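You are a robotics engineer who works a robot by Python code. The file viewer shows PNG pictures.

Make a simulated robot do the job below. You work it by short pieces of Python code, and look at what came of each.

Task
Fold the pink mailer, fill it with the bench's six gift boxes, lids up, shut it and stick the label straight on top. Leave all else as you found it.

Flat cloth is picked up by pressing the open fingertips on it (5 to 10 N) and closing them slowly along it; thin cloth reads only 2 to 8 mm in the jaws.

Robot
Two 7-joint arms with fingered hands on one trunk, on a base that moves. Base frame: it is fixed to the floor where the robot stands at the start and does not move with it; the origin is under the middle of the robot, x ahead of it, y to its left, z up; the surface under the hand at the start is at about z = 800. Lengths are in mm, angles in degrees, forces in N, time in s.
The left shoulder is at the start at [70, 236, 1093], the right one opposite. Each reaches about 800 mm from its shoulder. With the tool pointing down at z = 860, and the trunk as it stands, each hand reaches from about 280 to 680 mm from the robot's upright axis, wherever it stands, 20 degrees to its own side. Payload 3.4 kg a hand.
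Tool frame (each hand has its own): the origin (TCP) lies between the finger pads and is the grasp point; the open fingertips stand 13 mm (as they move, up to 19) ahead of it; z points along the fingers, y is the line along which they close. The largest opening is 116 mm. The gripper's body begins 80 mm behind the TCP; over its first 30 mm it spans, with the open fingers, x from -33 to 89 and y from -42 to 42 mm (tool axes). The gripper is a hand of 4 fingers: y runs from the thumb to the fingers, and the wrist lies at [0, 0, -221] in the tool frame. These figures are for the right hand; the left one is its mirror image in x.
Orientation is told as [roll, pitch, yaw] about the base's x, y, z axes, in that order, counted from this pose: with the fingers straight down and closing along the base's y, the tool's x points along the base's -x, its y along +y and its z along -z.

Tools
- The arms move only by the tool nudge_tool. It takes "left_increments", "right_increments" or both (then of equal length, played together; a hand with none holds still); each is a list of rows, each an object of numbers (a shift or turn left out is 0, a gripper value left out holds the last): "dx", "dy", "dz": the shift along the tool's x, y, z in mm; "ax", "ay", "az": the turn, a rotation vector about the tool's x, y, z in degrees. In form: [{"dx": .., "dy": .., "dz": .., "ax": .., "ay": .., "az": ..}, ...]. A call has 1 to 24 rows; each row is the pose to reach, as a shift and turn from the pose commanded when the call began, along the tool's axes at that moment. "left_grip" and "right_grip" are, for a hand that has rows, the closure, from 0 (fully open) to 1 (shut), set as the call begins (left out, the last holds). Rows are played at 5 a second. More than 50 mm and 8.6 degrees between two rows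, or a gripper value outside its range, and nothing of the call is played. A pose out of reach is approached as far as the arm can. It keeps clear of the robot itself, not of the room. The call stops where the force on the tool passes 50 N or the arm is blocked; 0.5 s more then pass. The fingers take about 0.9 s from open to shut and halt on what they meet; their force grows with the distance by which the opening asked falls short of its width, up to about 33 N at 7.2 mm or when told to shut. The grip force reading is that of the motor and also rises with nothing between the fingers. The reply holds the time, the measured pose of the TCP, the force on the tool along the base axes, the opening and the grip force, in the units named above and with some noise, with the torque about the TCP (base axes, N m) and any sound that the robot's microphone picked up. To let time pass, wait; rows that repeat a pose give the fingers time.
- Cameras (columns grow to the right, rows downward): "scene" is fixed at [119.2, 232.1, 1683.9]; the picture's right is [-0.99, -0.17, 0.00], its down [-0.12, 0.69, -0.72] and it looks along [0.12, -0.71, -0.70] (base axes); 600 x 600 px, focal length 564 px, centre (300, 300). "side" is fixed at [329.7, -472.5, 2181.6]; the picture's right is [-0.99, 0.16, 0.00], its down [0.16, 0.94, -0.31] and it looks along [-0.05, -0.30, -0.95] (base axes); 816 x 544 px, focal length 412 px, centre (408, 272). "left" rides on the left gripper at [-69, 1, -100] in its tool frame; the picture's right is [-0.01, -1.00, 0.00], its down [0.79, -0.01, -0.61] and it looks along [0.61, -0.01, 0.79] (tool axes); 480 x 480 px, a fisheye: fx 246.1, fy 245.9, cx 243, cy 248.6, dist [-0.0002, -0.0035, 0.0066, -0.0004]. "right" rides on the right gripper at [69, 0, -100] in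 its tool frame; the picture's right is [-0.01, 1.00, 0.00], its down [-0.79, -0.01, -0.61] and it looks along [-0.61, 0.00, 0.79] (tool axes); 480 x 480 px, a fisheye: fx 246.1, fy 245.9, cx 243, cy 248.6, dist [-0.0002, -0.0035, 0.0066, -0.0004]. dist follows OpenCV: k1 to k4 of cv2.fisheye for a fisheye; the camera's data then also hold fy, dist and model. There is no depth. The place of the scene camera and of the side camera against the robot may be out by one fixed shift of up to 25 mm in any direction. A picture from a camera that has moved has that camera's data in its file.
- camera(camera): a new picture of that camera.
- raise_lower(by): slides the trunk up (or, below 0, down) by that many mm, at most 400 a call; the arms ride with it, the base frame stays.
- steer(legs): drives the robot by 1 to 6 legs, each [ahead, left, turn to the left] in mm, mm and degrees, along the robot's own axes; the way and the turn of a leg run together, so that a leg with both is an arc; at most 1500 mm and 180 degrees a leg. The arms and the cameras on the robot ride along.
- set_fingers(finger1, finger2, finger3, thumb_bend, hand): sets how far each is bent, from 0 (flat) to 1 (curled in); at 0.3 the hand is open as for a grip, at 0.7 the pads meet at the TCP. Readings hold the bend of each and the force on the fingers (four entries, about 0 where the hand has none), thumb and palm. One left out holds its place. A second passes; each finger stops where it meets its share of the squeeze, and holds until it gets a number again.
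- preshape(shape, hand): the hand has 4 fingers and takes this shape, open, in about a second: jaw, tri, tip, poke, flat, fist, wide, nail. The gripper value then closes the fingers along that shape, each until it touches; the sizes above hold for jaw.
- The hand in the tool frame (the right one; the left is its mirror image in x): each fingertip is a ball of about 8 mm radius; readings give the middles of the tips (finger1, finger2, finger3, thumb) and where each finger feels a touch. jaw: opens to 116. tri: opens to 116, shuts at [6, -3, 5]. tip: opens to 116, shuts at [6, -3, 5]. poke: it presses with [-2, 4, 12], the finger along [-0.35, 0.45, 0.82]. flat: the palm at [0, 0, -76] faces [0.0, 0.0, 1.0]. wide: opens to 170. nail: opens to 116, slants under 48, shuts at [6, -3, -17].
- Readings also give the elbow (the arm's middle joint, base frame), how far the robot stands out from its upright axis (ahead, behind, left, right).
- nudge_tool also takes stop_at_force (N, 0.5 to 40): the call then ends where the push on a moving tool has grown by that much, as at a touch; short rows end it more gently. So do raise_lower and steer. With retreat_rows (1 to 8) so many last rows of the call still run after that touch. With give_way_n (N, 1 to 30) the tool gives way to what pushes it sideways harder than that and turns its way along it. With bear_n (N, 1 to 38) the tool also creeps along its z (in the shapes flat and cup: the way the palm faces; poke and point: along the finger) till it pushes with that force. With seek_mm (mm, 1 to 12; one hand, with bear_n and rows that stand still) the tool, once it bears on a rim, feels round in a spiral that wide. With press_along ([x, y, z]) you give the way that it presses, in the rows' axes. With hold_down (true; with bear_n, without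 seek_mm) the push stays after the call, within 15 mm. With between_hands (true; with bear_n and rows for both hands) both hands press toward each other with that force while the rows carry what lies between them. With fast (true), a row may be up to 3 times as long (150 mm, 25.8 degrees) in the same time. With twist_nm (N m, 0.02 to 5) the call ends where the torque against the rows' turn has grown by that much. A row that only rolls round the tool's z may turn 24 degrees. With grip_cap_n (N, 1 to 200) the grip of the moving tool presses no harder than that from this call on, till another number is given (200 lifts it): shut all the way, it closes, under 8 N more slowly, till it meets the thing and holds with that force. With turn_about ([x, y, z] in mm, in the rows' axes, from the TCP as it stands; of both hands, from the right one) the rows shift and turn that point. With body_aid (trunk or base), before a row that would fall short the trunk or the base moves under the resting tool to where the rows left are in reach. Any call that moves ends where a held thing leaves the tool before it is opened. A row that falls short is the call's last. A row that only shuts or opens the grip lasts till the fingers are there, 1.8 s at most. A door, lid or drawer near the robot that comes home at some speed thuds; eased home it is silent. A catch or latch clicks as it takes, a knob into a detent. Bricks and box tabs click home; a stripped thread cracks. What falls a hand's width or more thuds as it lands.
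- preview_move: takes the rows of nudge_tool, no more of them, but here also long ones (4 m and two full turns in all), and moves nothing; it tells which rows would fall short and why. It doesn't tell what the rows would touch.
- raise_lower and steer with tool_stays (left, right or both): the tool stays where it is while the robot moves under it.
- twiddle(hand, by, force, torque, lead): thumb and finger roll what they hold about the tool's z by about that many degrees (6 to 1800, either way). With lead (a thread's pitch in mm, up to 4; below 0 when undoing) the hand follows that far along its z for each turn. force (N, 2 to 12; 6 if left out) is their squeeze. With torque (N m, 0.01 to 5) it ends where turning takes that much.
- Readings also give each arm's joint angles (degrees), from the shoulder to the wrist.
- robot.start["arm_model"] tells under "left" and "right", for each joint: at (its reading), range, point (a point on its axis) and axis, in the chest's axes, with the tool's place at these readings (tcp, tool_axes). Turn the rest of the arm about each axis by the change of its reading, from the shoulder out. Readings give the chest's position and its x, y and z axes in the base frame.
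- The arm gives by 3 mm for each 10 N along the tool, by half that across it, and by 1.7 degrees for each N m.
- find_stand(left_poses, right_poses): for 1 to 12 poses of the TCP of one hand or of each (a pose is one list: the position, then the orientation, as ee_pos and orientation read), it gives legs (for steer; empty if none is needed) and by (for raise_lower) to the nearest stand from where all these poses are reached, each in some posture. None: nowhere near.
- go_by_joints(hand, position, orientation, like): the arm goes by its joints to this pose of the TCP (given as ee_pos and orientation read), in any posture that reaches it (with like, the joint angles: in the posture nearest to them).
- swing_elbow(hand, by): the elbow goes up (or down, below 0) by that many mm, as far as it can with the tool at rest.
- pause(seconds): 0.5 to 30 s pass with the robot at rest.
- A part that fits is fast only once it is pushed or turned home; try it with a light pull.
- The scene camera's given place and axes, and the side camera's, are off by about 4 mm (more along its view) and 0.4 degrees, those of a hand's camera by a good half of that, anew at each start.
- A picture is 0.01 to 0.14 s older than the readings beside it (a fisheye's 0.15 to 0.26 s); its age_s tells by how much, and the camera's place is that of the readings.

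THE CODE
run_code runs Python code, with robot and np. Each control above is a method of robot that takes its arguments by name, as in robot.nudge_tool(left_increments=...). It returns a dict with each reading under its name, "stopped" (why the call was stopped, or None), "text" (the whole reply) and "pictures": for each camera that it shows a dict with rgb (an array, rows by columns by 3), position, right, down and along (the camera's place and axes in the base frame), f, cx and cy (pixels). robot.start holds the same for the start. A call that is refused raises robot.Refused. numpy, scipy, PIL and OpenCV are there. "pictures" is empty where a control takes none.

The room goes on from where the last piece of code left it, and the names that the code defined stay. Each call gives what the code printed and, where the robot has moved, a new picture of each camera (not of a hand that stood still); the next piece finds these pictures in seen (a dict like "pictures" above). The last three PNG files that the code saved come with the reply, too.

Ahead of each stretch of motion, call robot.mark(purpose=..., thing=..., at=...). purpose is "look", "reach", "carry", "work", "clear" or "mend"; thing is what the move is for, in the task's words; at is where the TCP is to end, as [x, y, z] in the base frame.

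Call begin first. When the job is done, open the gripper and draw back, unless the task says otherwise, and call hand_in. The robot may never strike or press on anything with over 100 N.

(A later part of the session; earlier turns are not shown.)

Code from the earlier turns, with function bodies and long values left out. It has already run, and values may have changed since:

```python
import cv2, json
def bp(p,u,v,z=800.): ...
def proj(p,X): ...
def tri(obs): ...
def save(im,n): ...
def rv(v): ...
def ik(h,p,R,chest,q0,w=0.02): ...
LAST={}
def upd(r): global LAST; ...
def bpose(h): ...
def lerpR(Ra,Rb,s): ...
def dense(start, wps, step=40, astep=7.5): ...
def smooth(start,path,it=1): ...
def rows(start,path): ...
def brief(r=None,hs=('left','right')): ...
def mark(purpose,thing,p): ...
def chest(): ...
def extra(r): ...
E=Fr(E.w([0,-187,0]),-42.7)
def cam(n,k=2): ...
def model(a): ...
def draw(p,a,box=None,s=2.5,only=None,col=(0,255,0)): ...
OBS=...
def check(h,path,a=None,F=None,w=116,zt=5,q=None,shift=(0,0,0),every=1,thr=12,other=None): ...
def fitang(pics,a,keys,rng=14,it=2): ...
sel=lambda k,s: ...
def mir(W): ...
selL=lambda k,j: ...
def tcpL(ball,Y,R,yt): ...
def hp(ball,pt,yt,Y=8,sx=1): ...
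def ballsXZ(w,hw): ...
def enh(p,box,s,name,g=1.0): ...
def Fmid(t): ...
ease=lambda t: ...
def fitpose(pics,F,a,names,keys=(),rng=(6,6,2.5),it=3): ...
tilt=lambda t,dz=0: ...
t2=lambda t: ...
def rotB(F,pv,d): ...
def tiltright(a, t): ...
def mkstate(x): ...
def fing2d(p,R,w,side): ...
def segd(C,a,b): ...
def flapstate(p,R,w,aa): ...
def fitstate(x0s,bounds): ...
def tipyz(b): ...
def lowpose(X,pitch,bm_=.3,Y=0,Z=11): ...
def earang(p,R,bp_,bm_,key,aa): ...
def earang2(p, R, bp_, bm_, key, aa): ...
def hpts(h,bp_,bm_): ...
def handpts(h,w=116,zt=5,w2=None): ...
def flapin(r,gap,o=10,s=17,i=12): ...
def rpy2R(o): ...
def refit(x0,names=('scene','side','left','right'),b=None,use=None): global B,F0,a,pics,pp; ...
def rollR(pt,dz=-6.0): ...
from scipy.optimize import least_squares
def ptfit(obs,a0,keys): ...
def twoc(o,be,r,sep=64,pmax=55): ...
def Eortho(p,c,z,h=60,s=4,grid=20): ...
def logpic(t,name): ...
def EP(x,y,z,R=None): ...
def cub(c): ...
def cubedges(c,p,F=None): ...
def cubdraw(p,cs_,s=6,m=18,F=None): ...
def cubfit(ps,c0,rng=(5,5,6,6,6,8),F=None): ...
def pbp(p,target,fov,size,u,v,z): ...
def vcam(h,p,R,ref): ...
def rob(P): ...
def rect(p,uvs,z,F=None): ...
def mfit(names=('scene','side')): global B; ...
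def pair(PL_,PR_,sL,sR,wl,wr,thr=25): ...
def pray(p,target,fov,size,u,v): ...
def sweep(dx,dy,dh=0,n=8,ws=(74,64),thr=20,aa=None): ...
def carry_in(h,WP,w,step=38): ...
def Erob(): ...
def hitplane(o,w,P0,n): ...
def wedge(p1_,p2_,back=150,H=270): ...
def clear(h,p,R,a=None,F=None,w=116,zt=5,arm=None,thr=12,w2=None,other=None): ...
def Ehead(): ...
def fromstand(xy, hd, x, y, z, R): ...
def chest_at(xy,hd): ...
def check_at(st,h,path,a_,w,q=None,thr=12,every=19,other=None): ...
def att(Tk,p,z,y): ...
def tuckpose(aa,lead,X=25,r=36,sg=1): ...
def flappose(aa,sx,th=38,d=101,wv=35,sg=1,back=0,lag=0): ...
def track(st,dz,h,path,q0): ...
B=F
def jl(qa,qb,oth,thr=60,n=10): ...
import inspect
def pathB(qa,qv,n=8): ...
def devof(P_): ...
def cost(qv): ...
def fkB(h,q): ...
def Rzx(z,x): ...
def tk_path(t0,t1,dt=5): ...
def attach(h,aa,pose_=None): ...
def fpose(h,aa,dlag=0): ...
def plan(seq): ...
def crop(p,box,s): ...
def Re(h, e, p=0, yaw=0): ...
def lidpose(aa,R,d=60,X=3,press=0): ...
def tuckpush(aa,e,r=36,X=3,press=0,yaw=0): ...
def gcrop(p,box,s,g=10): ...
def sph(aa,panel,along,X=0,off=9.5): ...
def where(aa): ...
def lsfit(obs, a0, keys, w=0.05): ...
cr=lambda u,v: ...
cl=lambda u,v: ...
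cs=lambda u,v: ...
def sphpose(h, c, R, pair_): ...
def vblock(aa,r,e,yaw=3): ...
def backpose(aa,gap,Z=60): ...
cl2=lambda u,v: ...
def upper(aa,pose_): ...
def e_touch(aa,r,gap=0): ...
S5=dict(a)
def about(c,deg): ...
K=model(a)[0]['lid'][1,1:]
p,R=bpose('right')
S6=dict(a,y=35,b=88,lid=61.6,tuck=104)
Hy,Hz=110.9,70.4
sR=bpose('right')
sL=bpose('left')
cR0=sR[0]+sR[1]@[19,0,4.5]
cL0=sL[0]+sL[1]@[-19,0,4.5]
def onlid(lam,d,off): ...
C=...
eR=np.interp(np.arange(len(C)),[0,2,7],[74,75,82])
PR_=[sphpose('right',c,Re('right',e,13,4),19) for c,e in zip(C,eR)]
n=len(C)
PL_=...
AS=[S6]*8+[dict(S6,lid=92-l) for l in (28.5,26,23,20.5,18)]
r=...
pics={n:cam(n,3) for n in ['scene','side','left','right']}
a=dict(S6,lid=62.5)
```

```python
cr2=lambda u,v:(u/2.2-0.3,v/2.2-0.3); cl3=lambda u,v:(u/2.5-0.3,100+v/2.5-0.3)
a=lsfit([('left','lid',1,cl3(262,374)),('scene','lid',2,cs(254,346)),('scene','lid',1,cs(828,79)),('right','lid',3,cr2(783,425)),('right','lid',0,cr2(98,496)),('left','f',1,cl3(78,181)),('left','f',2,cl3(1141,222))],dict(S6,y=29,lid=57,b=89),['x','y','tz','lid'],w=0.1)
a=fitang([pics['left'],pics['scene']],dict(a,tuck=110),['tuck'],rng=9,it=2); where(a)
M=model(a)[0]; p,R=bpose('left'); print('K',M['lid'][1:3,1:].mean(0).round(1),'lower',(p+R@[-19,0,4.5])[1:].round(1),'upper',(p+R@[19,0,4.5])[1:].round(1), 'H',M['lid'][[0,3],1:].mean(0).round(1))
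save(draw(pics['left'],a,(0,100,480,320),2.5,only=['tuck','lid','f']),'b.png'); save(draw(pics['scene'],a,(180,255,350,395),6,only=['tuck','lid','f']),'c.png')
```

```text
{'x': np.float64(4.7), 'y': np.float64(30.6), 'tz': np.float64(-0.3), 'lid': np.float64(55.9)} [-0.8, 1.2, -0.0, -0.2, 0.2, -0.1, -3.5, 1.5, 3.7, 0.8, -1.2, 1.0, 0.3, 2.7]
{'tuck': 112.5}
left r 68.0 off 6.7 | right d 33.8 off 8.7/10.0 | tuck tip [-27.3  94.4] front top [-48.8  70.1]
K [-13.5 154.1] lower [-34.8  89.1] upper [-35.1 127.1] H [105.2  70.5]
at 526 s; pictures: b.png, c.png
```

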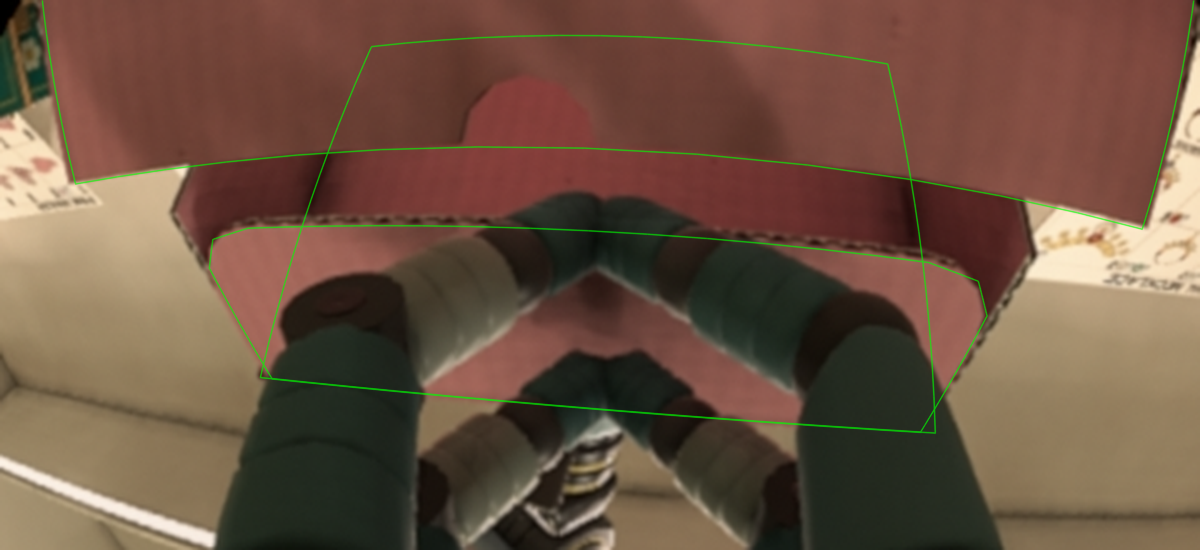

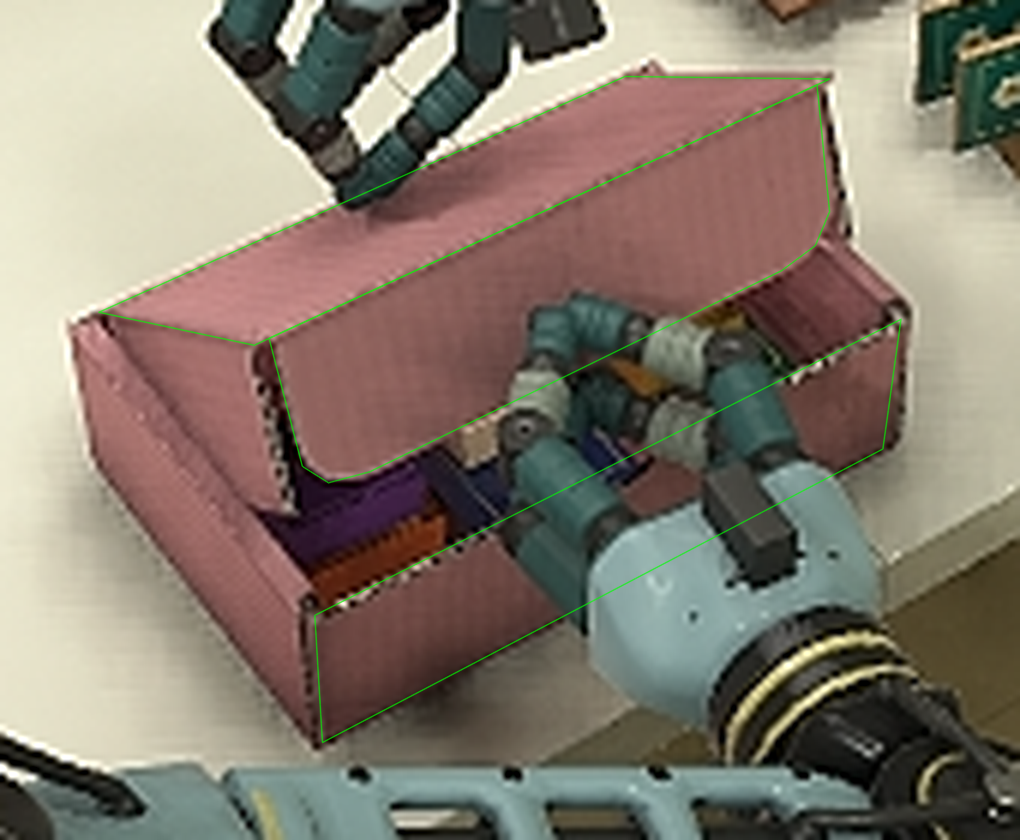

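```python
cmdL=PL_[8]; cmdR=PR_[8]; cL0=cmdL[0]+cmdL[1]@[-19,0,4.5]
dR=[(0,-1.2),(0,-2.6),(-0.3,-4),(-1,-5.4),(-1.8,-6.6),(-2.8,-7.8),(-3.8,-8.9),(-4.8,-9.9),(-5.5,-10.7)]
dL=[(-1,4),(-2,7),(-2.5,7),(-3.5,4),(-4.5,1),(-5.5,-1),(-6,-2),(-6,-2),(-6,-2)]
PR2=[(cmdR[0]+[0,y,z],cmdR[1]) for y,z in dR]; PL2=[sphpose('left',cL0+[0,y,0],Re('left',e,0,6),-19) for y,e in dL]
mark('work','pink mailer: press the lid down',PR2[-1][0])
r=upd(robot.nudge_tool(left_increments=rows(cmdL,PL2),right_increments=rows(cmdR,PR2),stop_at_force=24)); extra(r); brief(r)
if not r['stopped']: cmdL=PL2[-1]; cmdR=PR2[-1]
print(PL2[-1][0],PR2[-1][0])
pics={n:cam(n,3) for n in ['scene','side','left','right']}
a=dict(a,lid=73,tuck=104); where(a)
save(draw(pics['left'],a,(0,60,480,320),2.5,only=['tuck','lid','f']),'b.png'); save(draw(pics['scene'],a,(180,255,350,395),6,only=['tuck','lid','f']),'c.png'); save(draw(pics['right'],a,(0,0,480,300),2.2,only=['tuck','lid','f']),'a.png')
```

```text
left p [ -6.6 -46.9 108.6] z [0.11, 0.99, 0.04] x [-0.0, -0.04, 1.0] F [ 0.1 -5.   0.4] w 0.0 gf 24.9 ff [0.0, 0.0, 0.0, 0.0, 0.1, 0.0] q [79, 23, -120, 124, -26, -104, 21]
right p [-7.5 94.5 97.9] z [-0.24, 0.13, -0.96] x [0.03, -0.99, -0.14] F [ 0.2  6.4 15.3] w 0.1 gf 25.5 ff [0.1, 0.1, 0.0, 0.0, 0.0, 0.1] q [85, 0, -71, 44, 78, -84, -51]
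[ -7.4 -45.9 107.4] [-7.7 94.1 91.8]
left r 26.1 off 7.1 | right d 33.2 off 9.6/11.3 | tuck tip [-37.5  54.3] front top [-48.8  70.1]
at 529 s; pictures: scene, right, left, side, b.png, c.png, a.png
```

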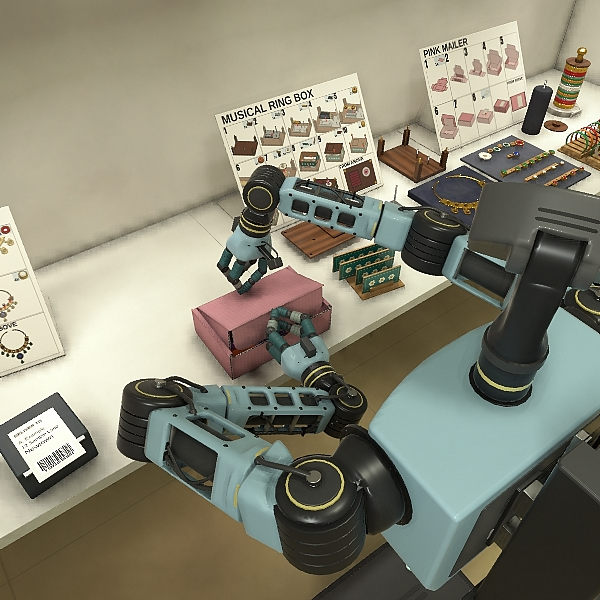

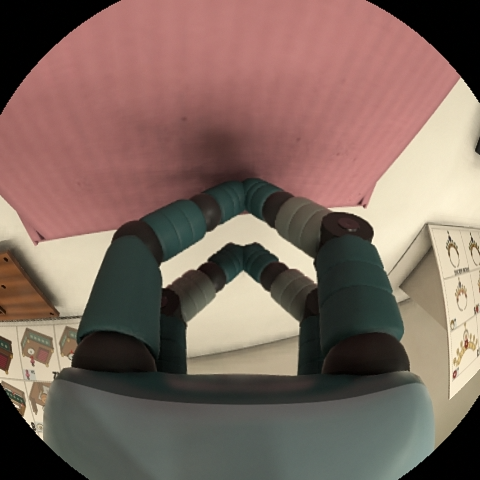

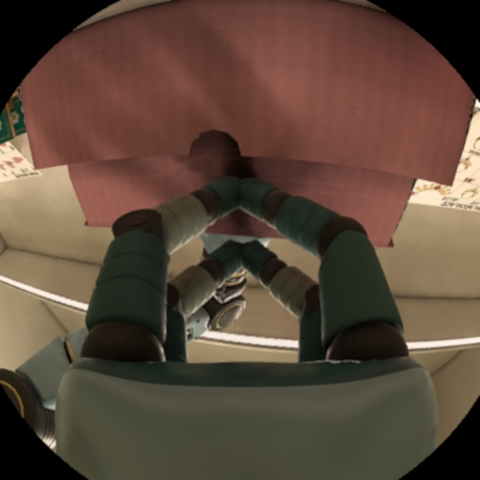

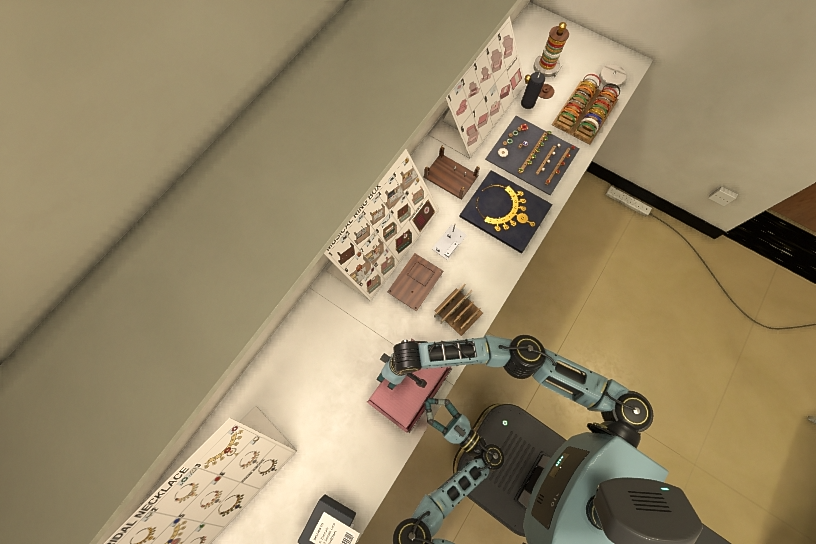

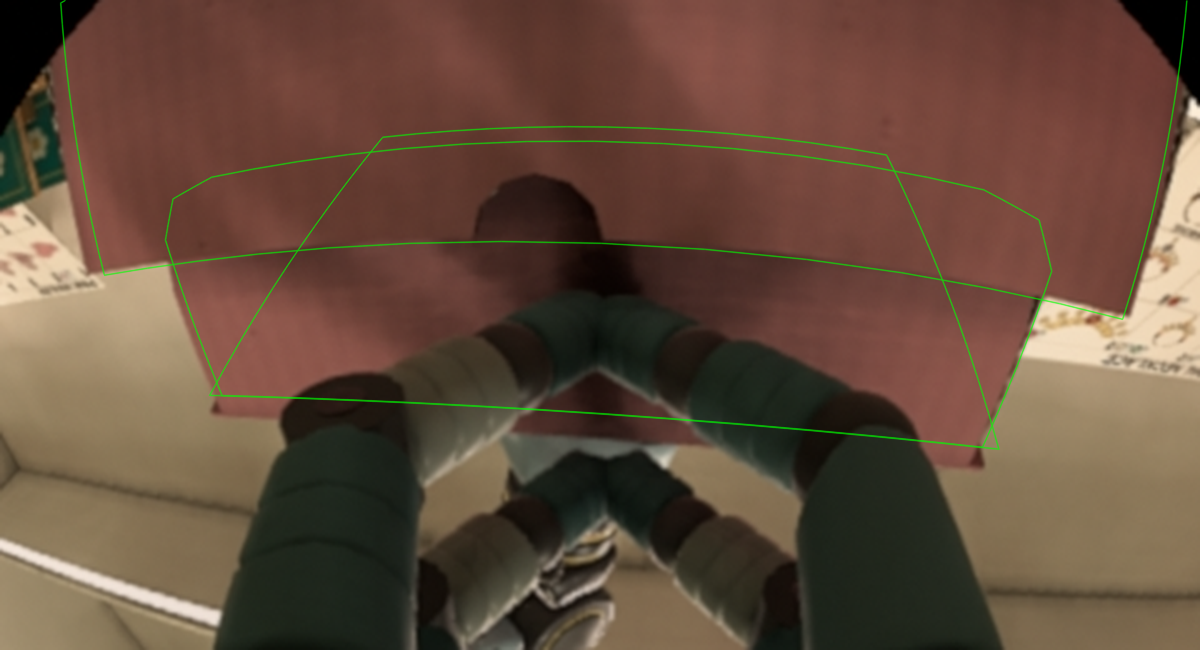

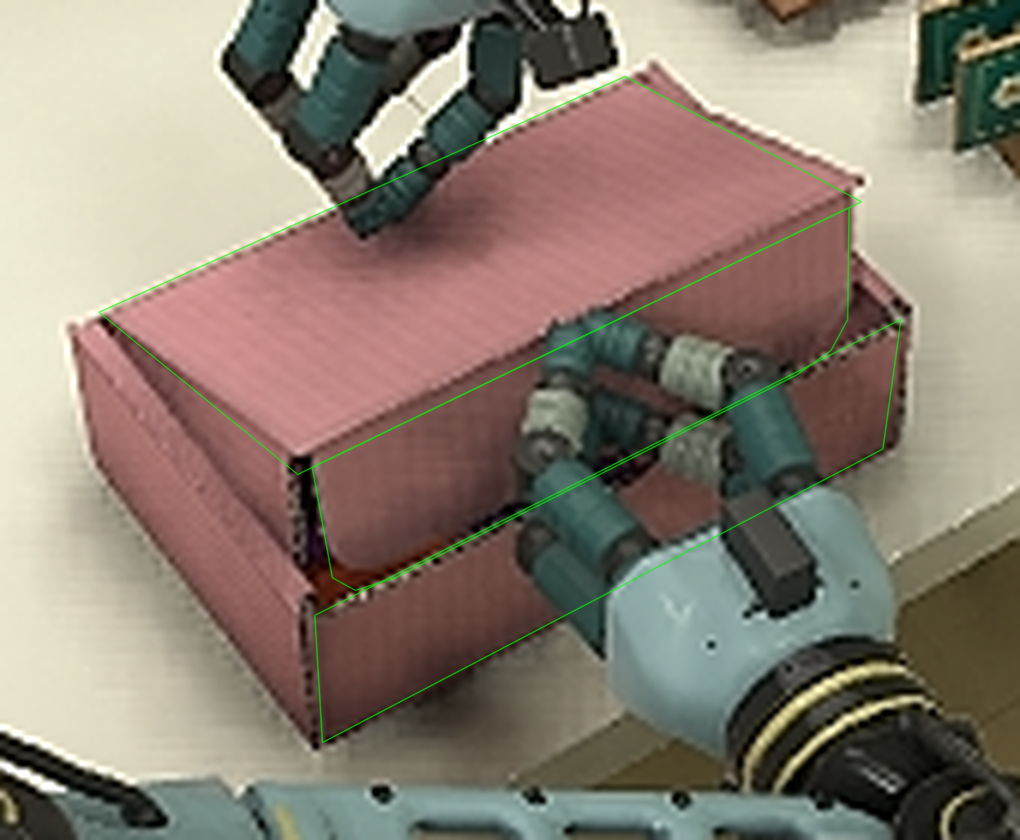

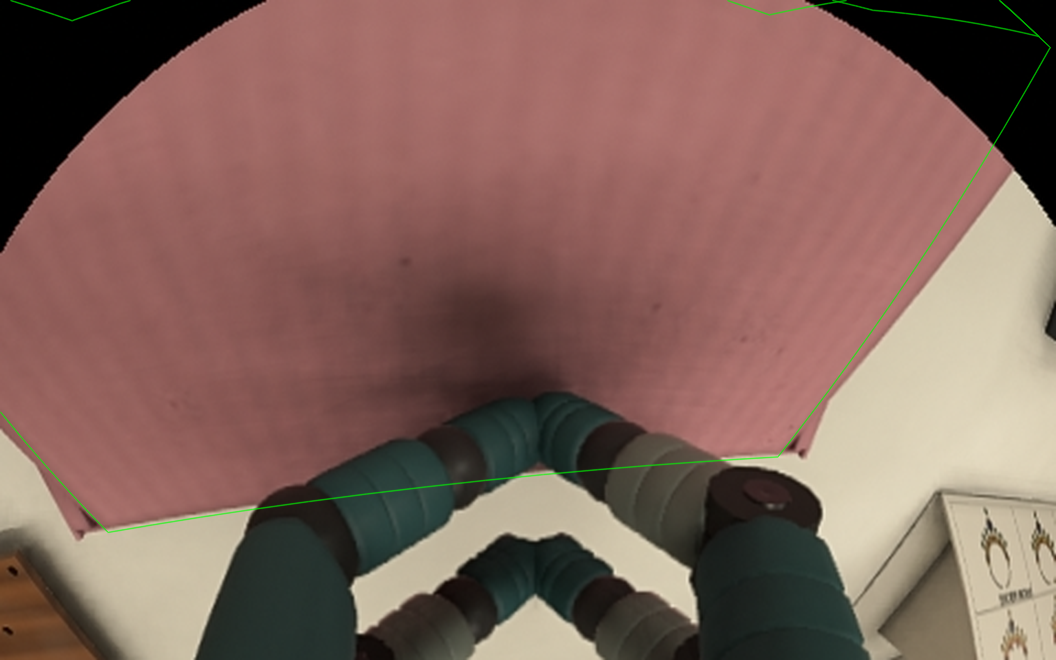

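```python
dR=[(0,-0.8),(0,-1.6),(0,-2.5),(0,-3.5),(0,-4.8),(-0.3,-6.1),(-0.6,-7.4),(-0.9,-8.7),(-1.2,-10),(-1.5,-11)]
dL=[(-1,0),(-3,0),(-6,0.3),(-10,1),(-15,2),(-20,3),(-25,4),(-30,5),(-34,6),(-37,7)]
PR2=[(cmdR[0]+[0,y,z],cmdR[1]) for y,z in dR]; PL2=[(cmdL[0]+[0,y,z],Re('left',-2+1.2*i*(i>3),0,6)) for i,(y,z) in enumerate(dL)]
check('left',PL2,dict(a,lid=75),w=0,thr=5,every=9)
mark('work','pink mailer: press the lid shut',PR2[-1][0])
r=upd(robot.nudge_tool(left_increments=rows(cmdL,PL2),right_increments=rows(cmdR,PR2),stop_at_force=20)); extra(r); brief(r)
if not r['stopped']: cmdL=PL2[-1]; cmdR=PR2[-1]
print(PL2[-1][0],PR2[-1][0])
pics={n:cam(n,3) for n in ['scene','side','left','right']}
a=dict(a,lid=90,tuck=92); where(a)
save(draw(pics['left'],a,(0,60,480,320),2.5,only=['tuck','lid','f']),'b.png'); save(draw(pics['scene'],a,(180,255,350,395),6,only=['lid','f']),'c.png'); save(draw(pics['right'],a,(0,0,480,300),2.2,only=['tuck','lid','f']),'a.png')
```

```text
0 [ -7. -47. 107.] [79, 22, -119, 124, -26, -104, 20]  {'tip-tuck': -3}
1 [ -7. -49. 107.] [79, 22, -119, 124, -26, -104, 20]  {'tip-tuck': -1}
2 [ -7. -52. 108.] [78, 22, -119, 125, -26, -105, 20]  {'tip-tuck': 2}
9 [ -7. -83. 114.] [79, 24, -113, 134, -14, -107, 15]  {}
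left p [ -8.2 -82.4 116.3] z [0.1, 0.98, -0.15] x [0.01, 0.15, 0.99] F [ 0.3 -0.8 -0.7] w 0.0 gf 25.1 ff [0.0, 0.0, 0.0, 0.1, 0.1, 0.0] q [75, 26, -111, 135, -18, -106, 12]
right p [-6.7 91.2 85.1] z [-0.23, 0.12, -0.96] x [0.04, -0.99, -0.13] F [1.  1.5 8.5] w 0.1 gf 24.8 ff [0.1, 0.1, 0.0, 0.1, 0.0, 0.0] q [84, 0, -72, 45, 78, -84, -51]
[ -7.4 -82.9 114.4] [-7.7 92.6 80.8]
left r -24.5 off 40.5 | right d 32.1 off 6.1/8.2 | tuck tip [-39.3  11.8] front top [-48.8  70.1]
at 531 s; pictures: scene, right, left, side, b.png, c.png, a.png
```

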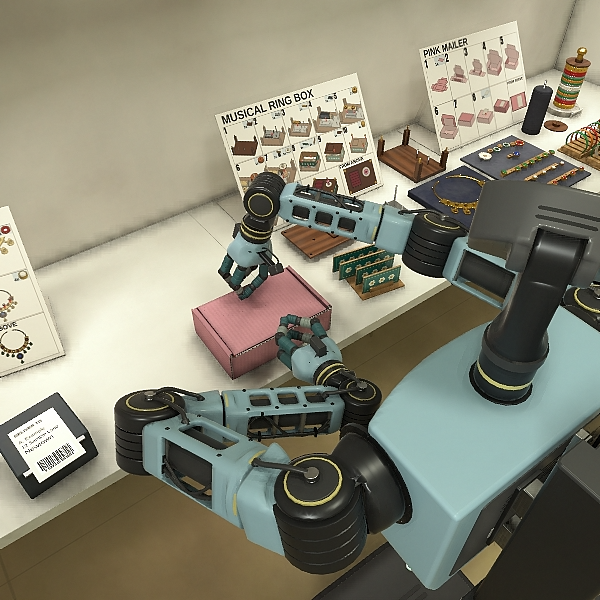

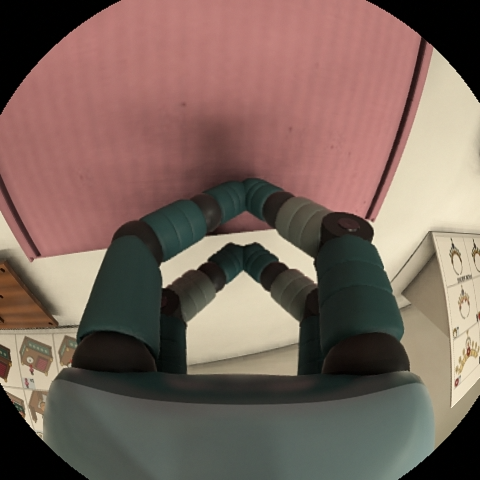

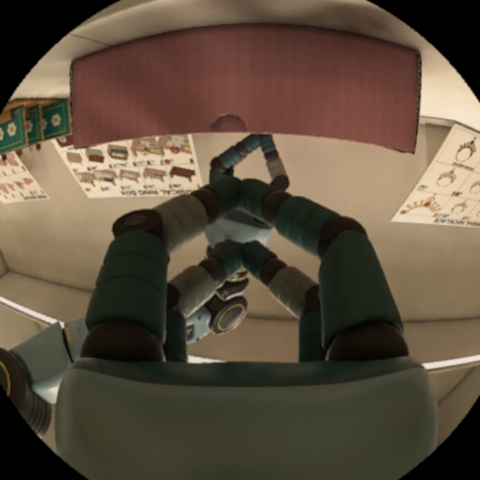

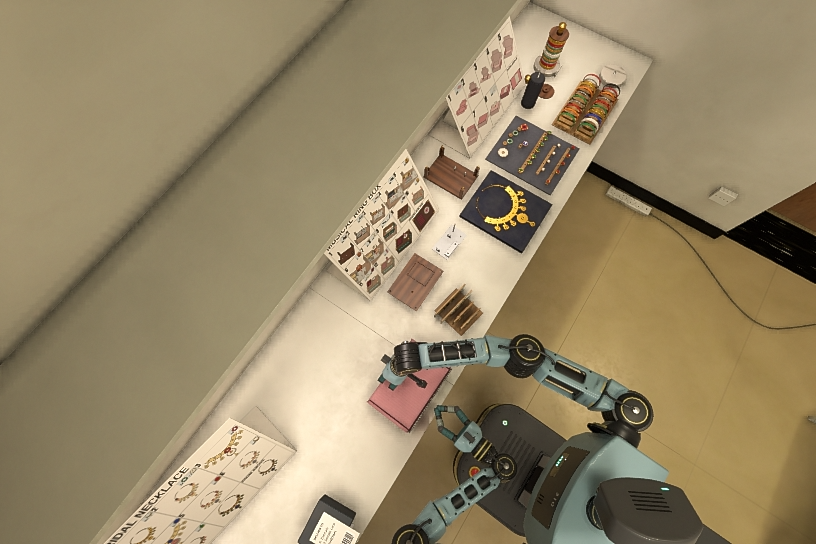

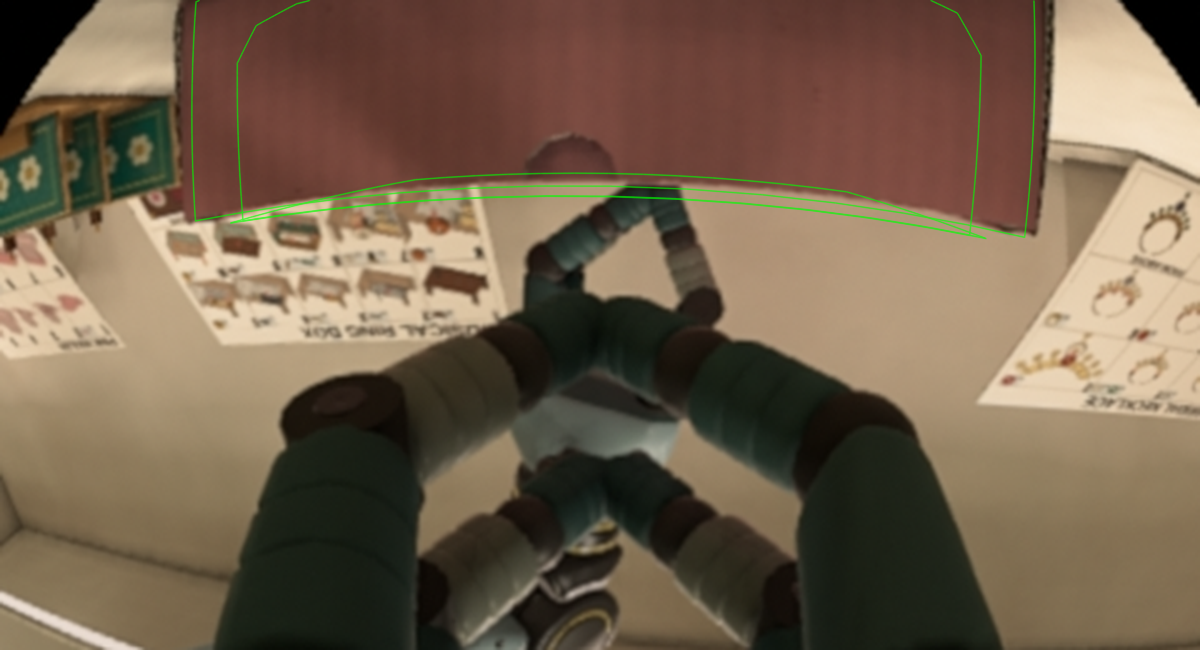

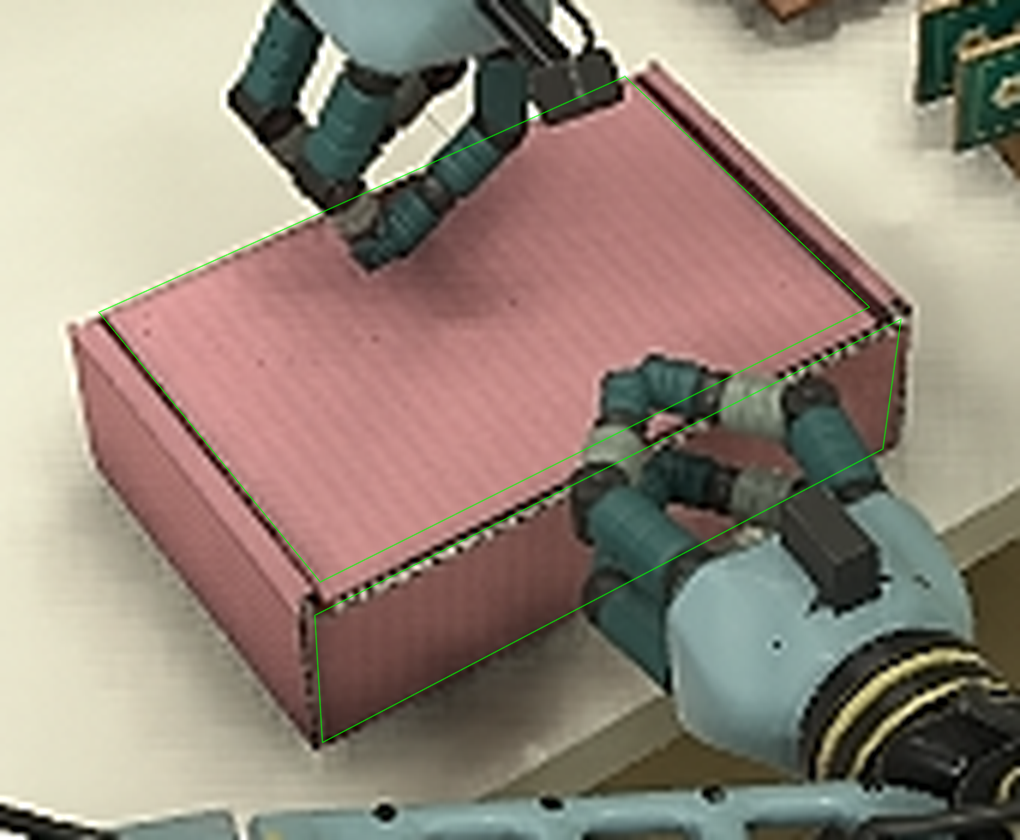

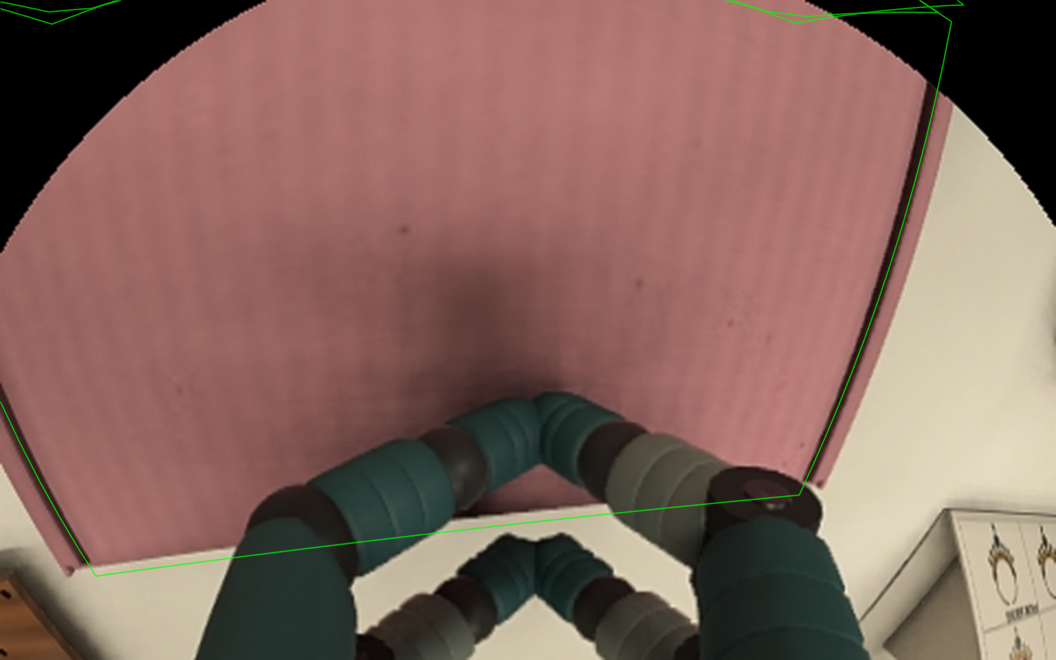

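```python
pics={n:cam(n,6) for n in ['scene','side','left','right']}
save(gcrop(pics['scene'],(0,380,120,510),8),'a.png'); save(gcrop(pics['side'],(285,485,375,544),11),'b.png'); save(crop(pics['scene'],(415,15,540,160),8),'c.png')
```

```text
at 531 s; pictures: a.png, b.png, c.png
```

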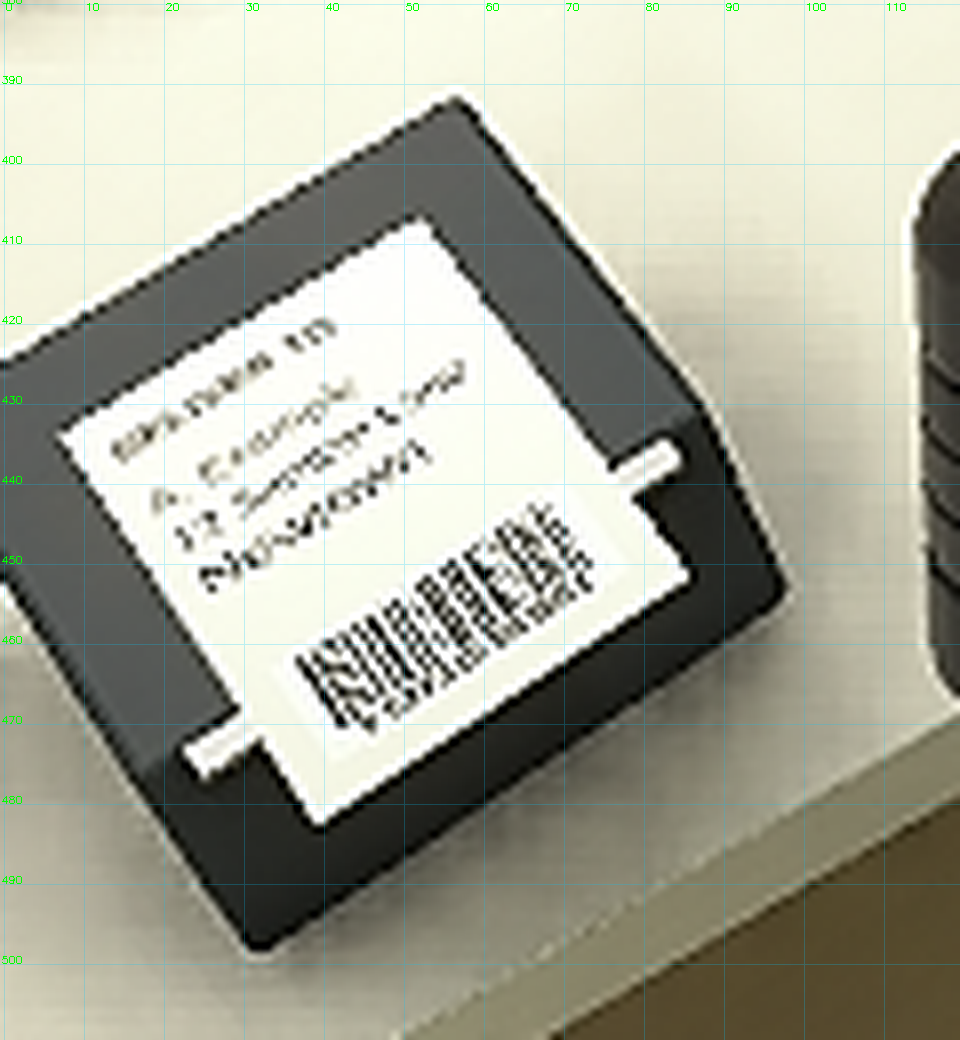

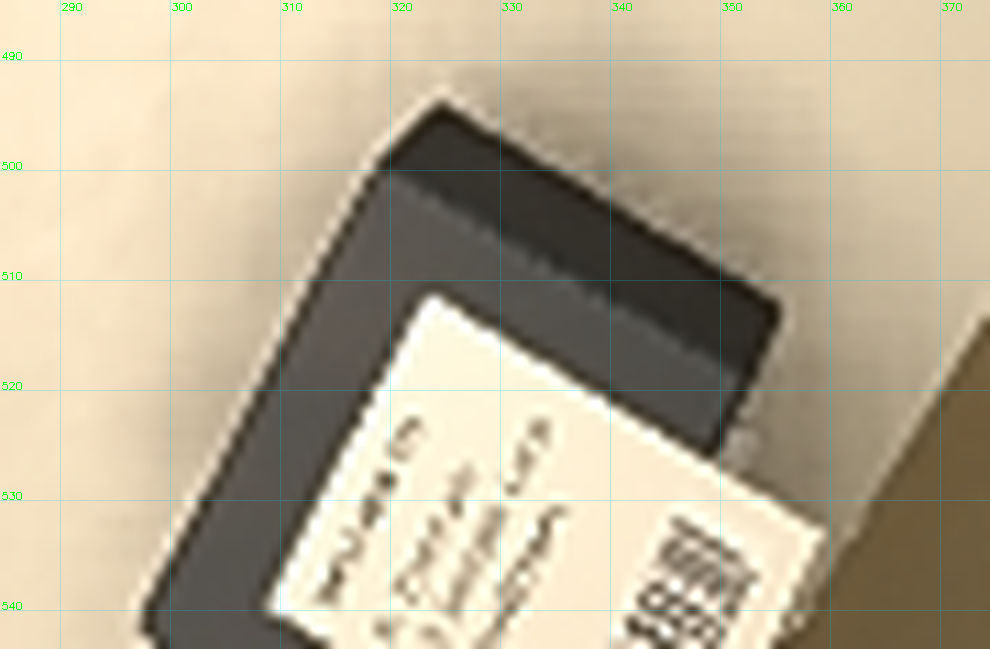

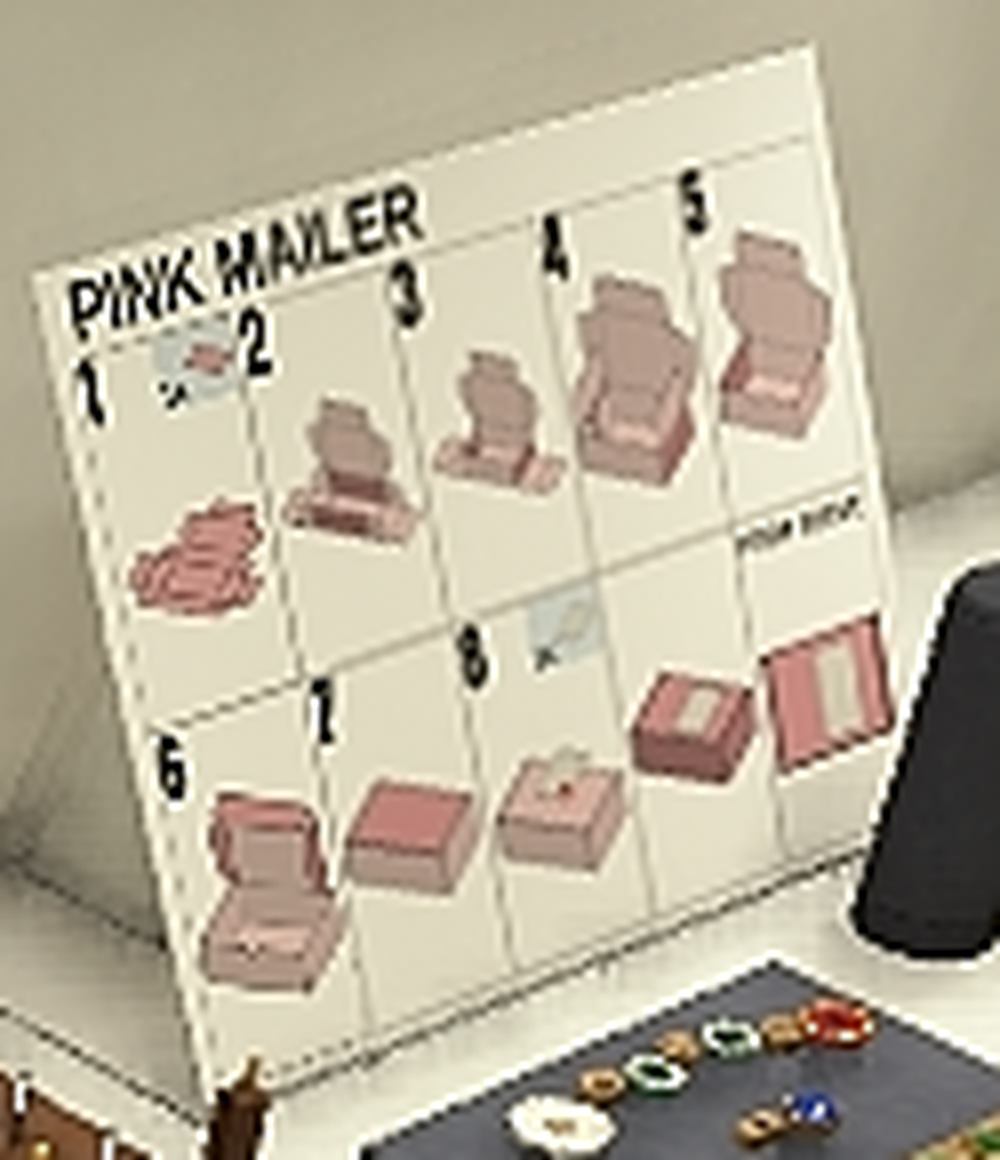

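```python
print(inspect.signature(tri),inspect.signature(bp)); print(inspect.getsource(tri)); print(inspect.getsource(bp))
sc,sd=pics['scene'],pics['side']
PT={'LbBR':((52.0,406.3),(323.6,511.0)),'LbBL':((6.3,433.0),(308.7,540.0)),'LbFR':((85.8,451.6),(359.4,532.7)),'PtBR':((56.6,391.3),(319,499.5)),'PtFR':((87.3,429.5),(352.6,519)),'PbFR':((98.2,453.5),(355.8,512.3))}
def tri2(obs):
    f=lambda X:np.concatenate([proj(p,np.array(X)[None])[0]-np.array(uv) for p,uv in obs])
    s=least_squares(f,E.w([-400,50,80])); return s.x,s.fun
for k,(u,v) in PT.items():
    X,e=tri2([(sc,u),(sd,v)]); print(k,'E',E.l(X).round(1),'B',B.l(X).round(1),e.round(1))
src=np.float32([[30,272],[815,42],[935,845],[208,1125]])/8+[415-0.44,15-0.44]
Hm=cv2.getPerspectiveTransform(np.float32([[0,0],[1400,0],[1400,1000],[0,1000]]),src.astype(np.float32))
im=cv2.warpPerspective(sc['rgb'],Hm,(1400,1000),flags=cv2.INTER_LANCZOS4|cv2.WARP_INVERSE_MAP); save(im[450:,500:],'a.png')
```

```text
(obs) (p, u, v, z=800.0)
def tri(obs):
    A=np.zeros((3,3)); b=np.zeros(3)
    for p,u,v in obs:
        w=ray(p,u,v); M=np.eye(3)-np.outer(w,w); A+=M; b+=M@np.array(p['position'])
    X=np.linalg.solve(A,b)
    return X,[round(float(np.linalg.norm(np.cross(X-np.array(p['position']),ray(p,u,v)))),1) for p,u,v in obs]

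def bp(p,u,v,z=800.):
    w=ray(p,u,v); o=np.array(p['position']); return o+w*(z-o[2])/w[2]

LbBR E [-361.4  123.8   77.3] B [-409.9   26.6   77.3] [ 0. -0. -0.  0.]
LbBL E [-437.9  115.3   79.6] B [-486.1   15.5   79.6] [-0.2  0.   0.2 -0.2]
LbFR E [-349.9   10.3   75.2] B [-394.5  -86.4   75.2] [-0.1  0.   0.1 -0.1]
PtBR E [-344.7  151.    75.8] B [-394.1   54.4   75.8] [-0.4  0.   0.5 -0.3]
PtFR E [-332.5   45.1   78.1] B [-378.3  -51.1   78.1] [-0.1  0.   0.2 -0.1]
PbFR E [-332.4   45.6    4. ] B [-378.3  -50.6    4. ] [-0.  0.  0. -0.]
at 531 s; pictures: a.png
```

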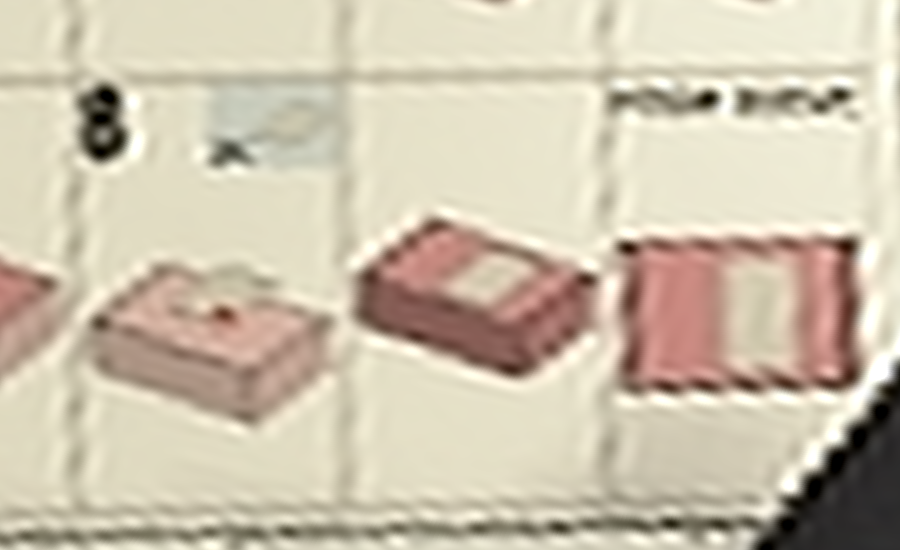

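```python
def Rlab(head,e=0):   # left hand, closing vertically, camera on the left
    c,s=np.cos(np.radians(e)),np.sin(np.radians(e)); z=np.array([0,c,-s]); x=np.array([1.,0,0]); return rv([0,0,head])@np.column_stack([x,np.cross(z,x),z])
LBh=8.0; LBf=np.array([-435.6,-92,76.5]); uL=rv([0,0,LBh])@np.array([0,1.,0])
preLb=(LBf-uL*30,Rlab(LBh)); gLb=(LBf+uL*11,Rlab(LBh))
print(OBS.keys()); print(OBS.get('printer'),OBS.get('label'))
sL=bpose('left'); sR=bpose('right'); SC_=dict(a,y=29,b=91,lid=90,tuck=92)
W=[(np.array([-80,-88,104.]),lerpR(sL[1],preLb[1],0.22)),(np.array([-215,-80,84.]),lerpR(sL[1],preLb[1],0.6)),(np.array([-325,-112,78.]),lerpR(sL[1],preLb[1],0.88)),(np.array([-400,-130,77.]),preLb[1]),preLb]
PL_=smooth(sL,dense(sL,W,32,7.5),1); print(len(PL_))
q=check('left',PL_,SC_,w=36,thr=16)
cp,cR=chest(); qq,e_,pts=ik('left',B.w(gLb[0]),B.R@gLb[1],(cp,cR),q); print('grasp',qq.round(),e_,'elbow',E.l(pts[3]).round())
print(robot.preview_move(left_increments=rows(sL,PL_+[gLb]))['text'][:200])
```

```text
dict_keys(['bench', 'printer', 'rack', 'muslid', 'wall', 'tray', 'ballerina', 'earmat', 'stand', 'wallL', 'cushion'])
([-465, 15, 0], [-335, 155, 85]) None
17
0 [-32. -84. 112.] [77, 29, -114, 137, -18, -107, 8]  {}
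1 [-56. -86. 108.] [80, 33, -118, 139, -18, -107, 4]  {}
2 [-81. -87. 104.] [82, 36, -122, 142, -19, -107, 0]  {}
3 [-107.  -86.  100.] [80, 42, -123, 142, -24, -105, -7] ERR 3.7 {}
4 [-134.  -85.   96.] [73, 50, -120, 142, -31, -101, -17] ERR 7.2 {}
5 [-161.  -83.   92.] [63, 58, -112, 142, -39, -94, -27] ERR 8.9 {}
6 [-188.  -82.   88.] [52, 66, -103, 142, -44, -87, -34] ERR 8.7 {}
7 [-215.  -82.   85.] [42, 72, -94, 142, -47, -82, -39] ERR 7.8 {}
8 [-242.  -88.   82.] [31, 78, -85, 142, -51, -78, -41] ERR 7.9 {}
9 [-270.  -96.   81.] [22, 84, -78, 142, -55, -76, -41] ERR 7.1 {}
10 [-298. -104.   80.] [16, 90, -74, 142, -58, -75, -41] ERR 4.1 {}
11 [-324. -112.   78.] [15, 96, -75, 142, -60, -75, -41]  {}
12 [-350. -118.   78.] [14, 100, -76, 140, -63, -75, -38]  {}
13 [-375. -124.   77.] [14, 104, -78, 138, -66, -75, -35]  {}
14 [-398. -127.   77.] [13, 106, -78, 135, -68, -75, -34]  {}
15 [-416. -126.   77.] [13, 107, -78, 132, -69, -74, -30]  {}
16 [-431. -122.   76.] [13, 108, -78, 130, -69, -72, -27]  {}
grasp [ 16. 104. -73. 125. -65. -65. -29.] 0.0017856392296290327 elbow [-461. -351.  326.]
left hand would fall short: row 6, 7, 9 (row 6: joint 4 at its end (1 is at the shoulder); short by 10.0 mm and 2.0 degrees; another posture of the arm reaches the last pose; with body_aid the robot l
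at 531 s; pictures: scene, side
```

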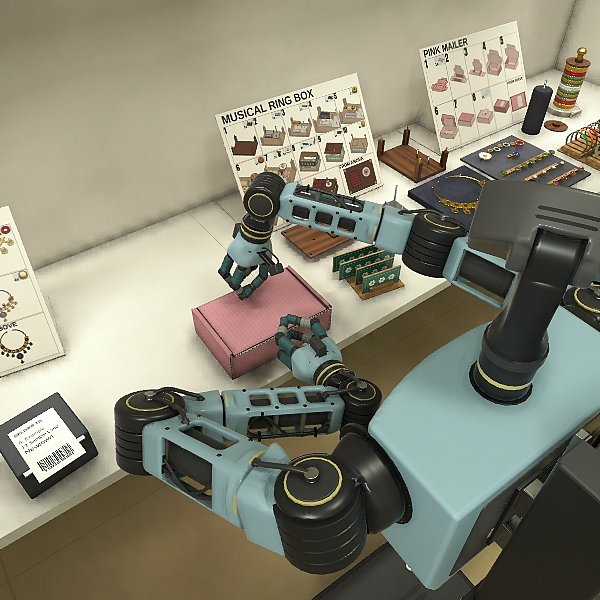

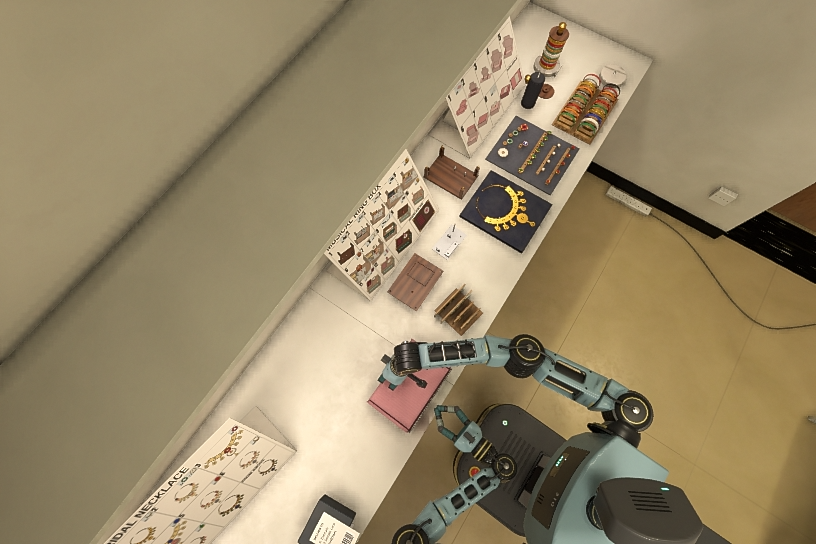

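```python
mark('clear','pink mailer',bpose('right')[0]+[0,0,80])
r=upd(robot.raise_lower(by=80)); extra(r); brief(r); print(r['text'][-300:])
pics={n:cam(n,4) for n in ['scene','side','left','right']}
a=dict(a,y=29,b=91,lid=90,tuck=92)
save(draw(pics['right'],a,(40,40,440,300),2.8,only=['lid','f','sr','sl']),'a.png'); save(draw(pics['scene'],a,(180,255,350,395),6,only=['lid','f']),'c.png'); save(crop(pics['left'],(60,0,420,200),3.2),'b.png')
```

```text
left p [ -7.3 -82.4 194.7] z [0.1, 0.98, -0.15] x [0.01, 0.15, 0.99] F [ 0.6  0.1 -0.3] w 0.0 gf 24.8 ff [0.0, 0.0, 0.0, 0.0, 0.1, 0.0] q [75, 25, -111, 135, -18, -107, 13]
right p [ -6.8  93.5 159.9] z [-0.24, 0.12, -0.96] x [0.04, -0.99, -0.14] F [-1.1  0.1  0.4] w 0.1 gf 25.2 ff [0.0, 0.1, 0.0, 0.0, 0.1, 0.1] q [84, 1, -73, 45, 78, -83, -50]
5]
right_elbow: [8.7, -550.5, 1144.8]
trunk travel left (down, up): [-673.0, 267.0]
robot x, y, heading: [-85.6, -156.6, -44.9]
stands out: [645.0, 263.0, 398.0, 296.0]
chest position: [-81.6, -160.3, 1167.1]
chest axes: [[0.7084, -0.7058, -0.0033], [0.7058, 0.7084, -0.0003], [0.0026, -0.0021, 1.0]]
at 533 s; pictures: scene, right, left, side, a.png, c.png, b.png
```

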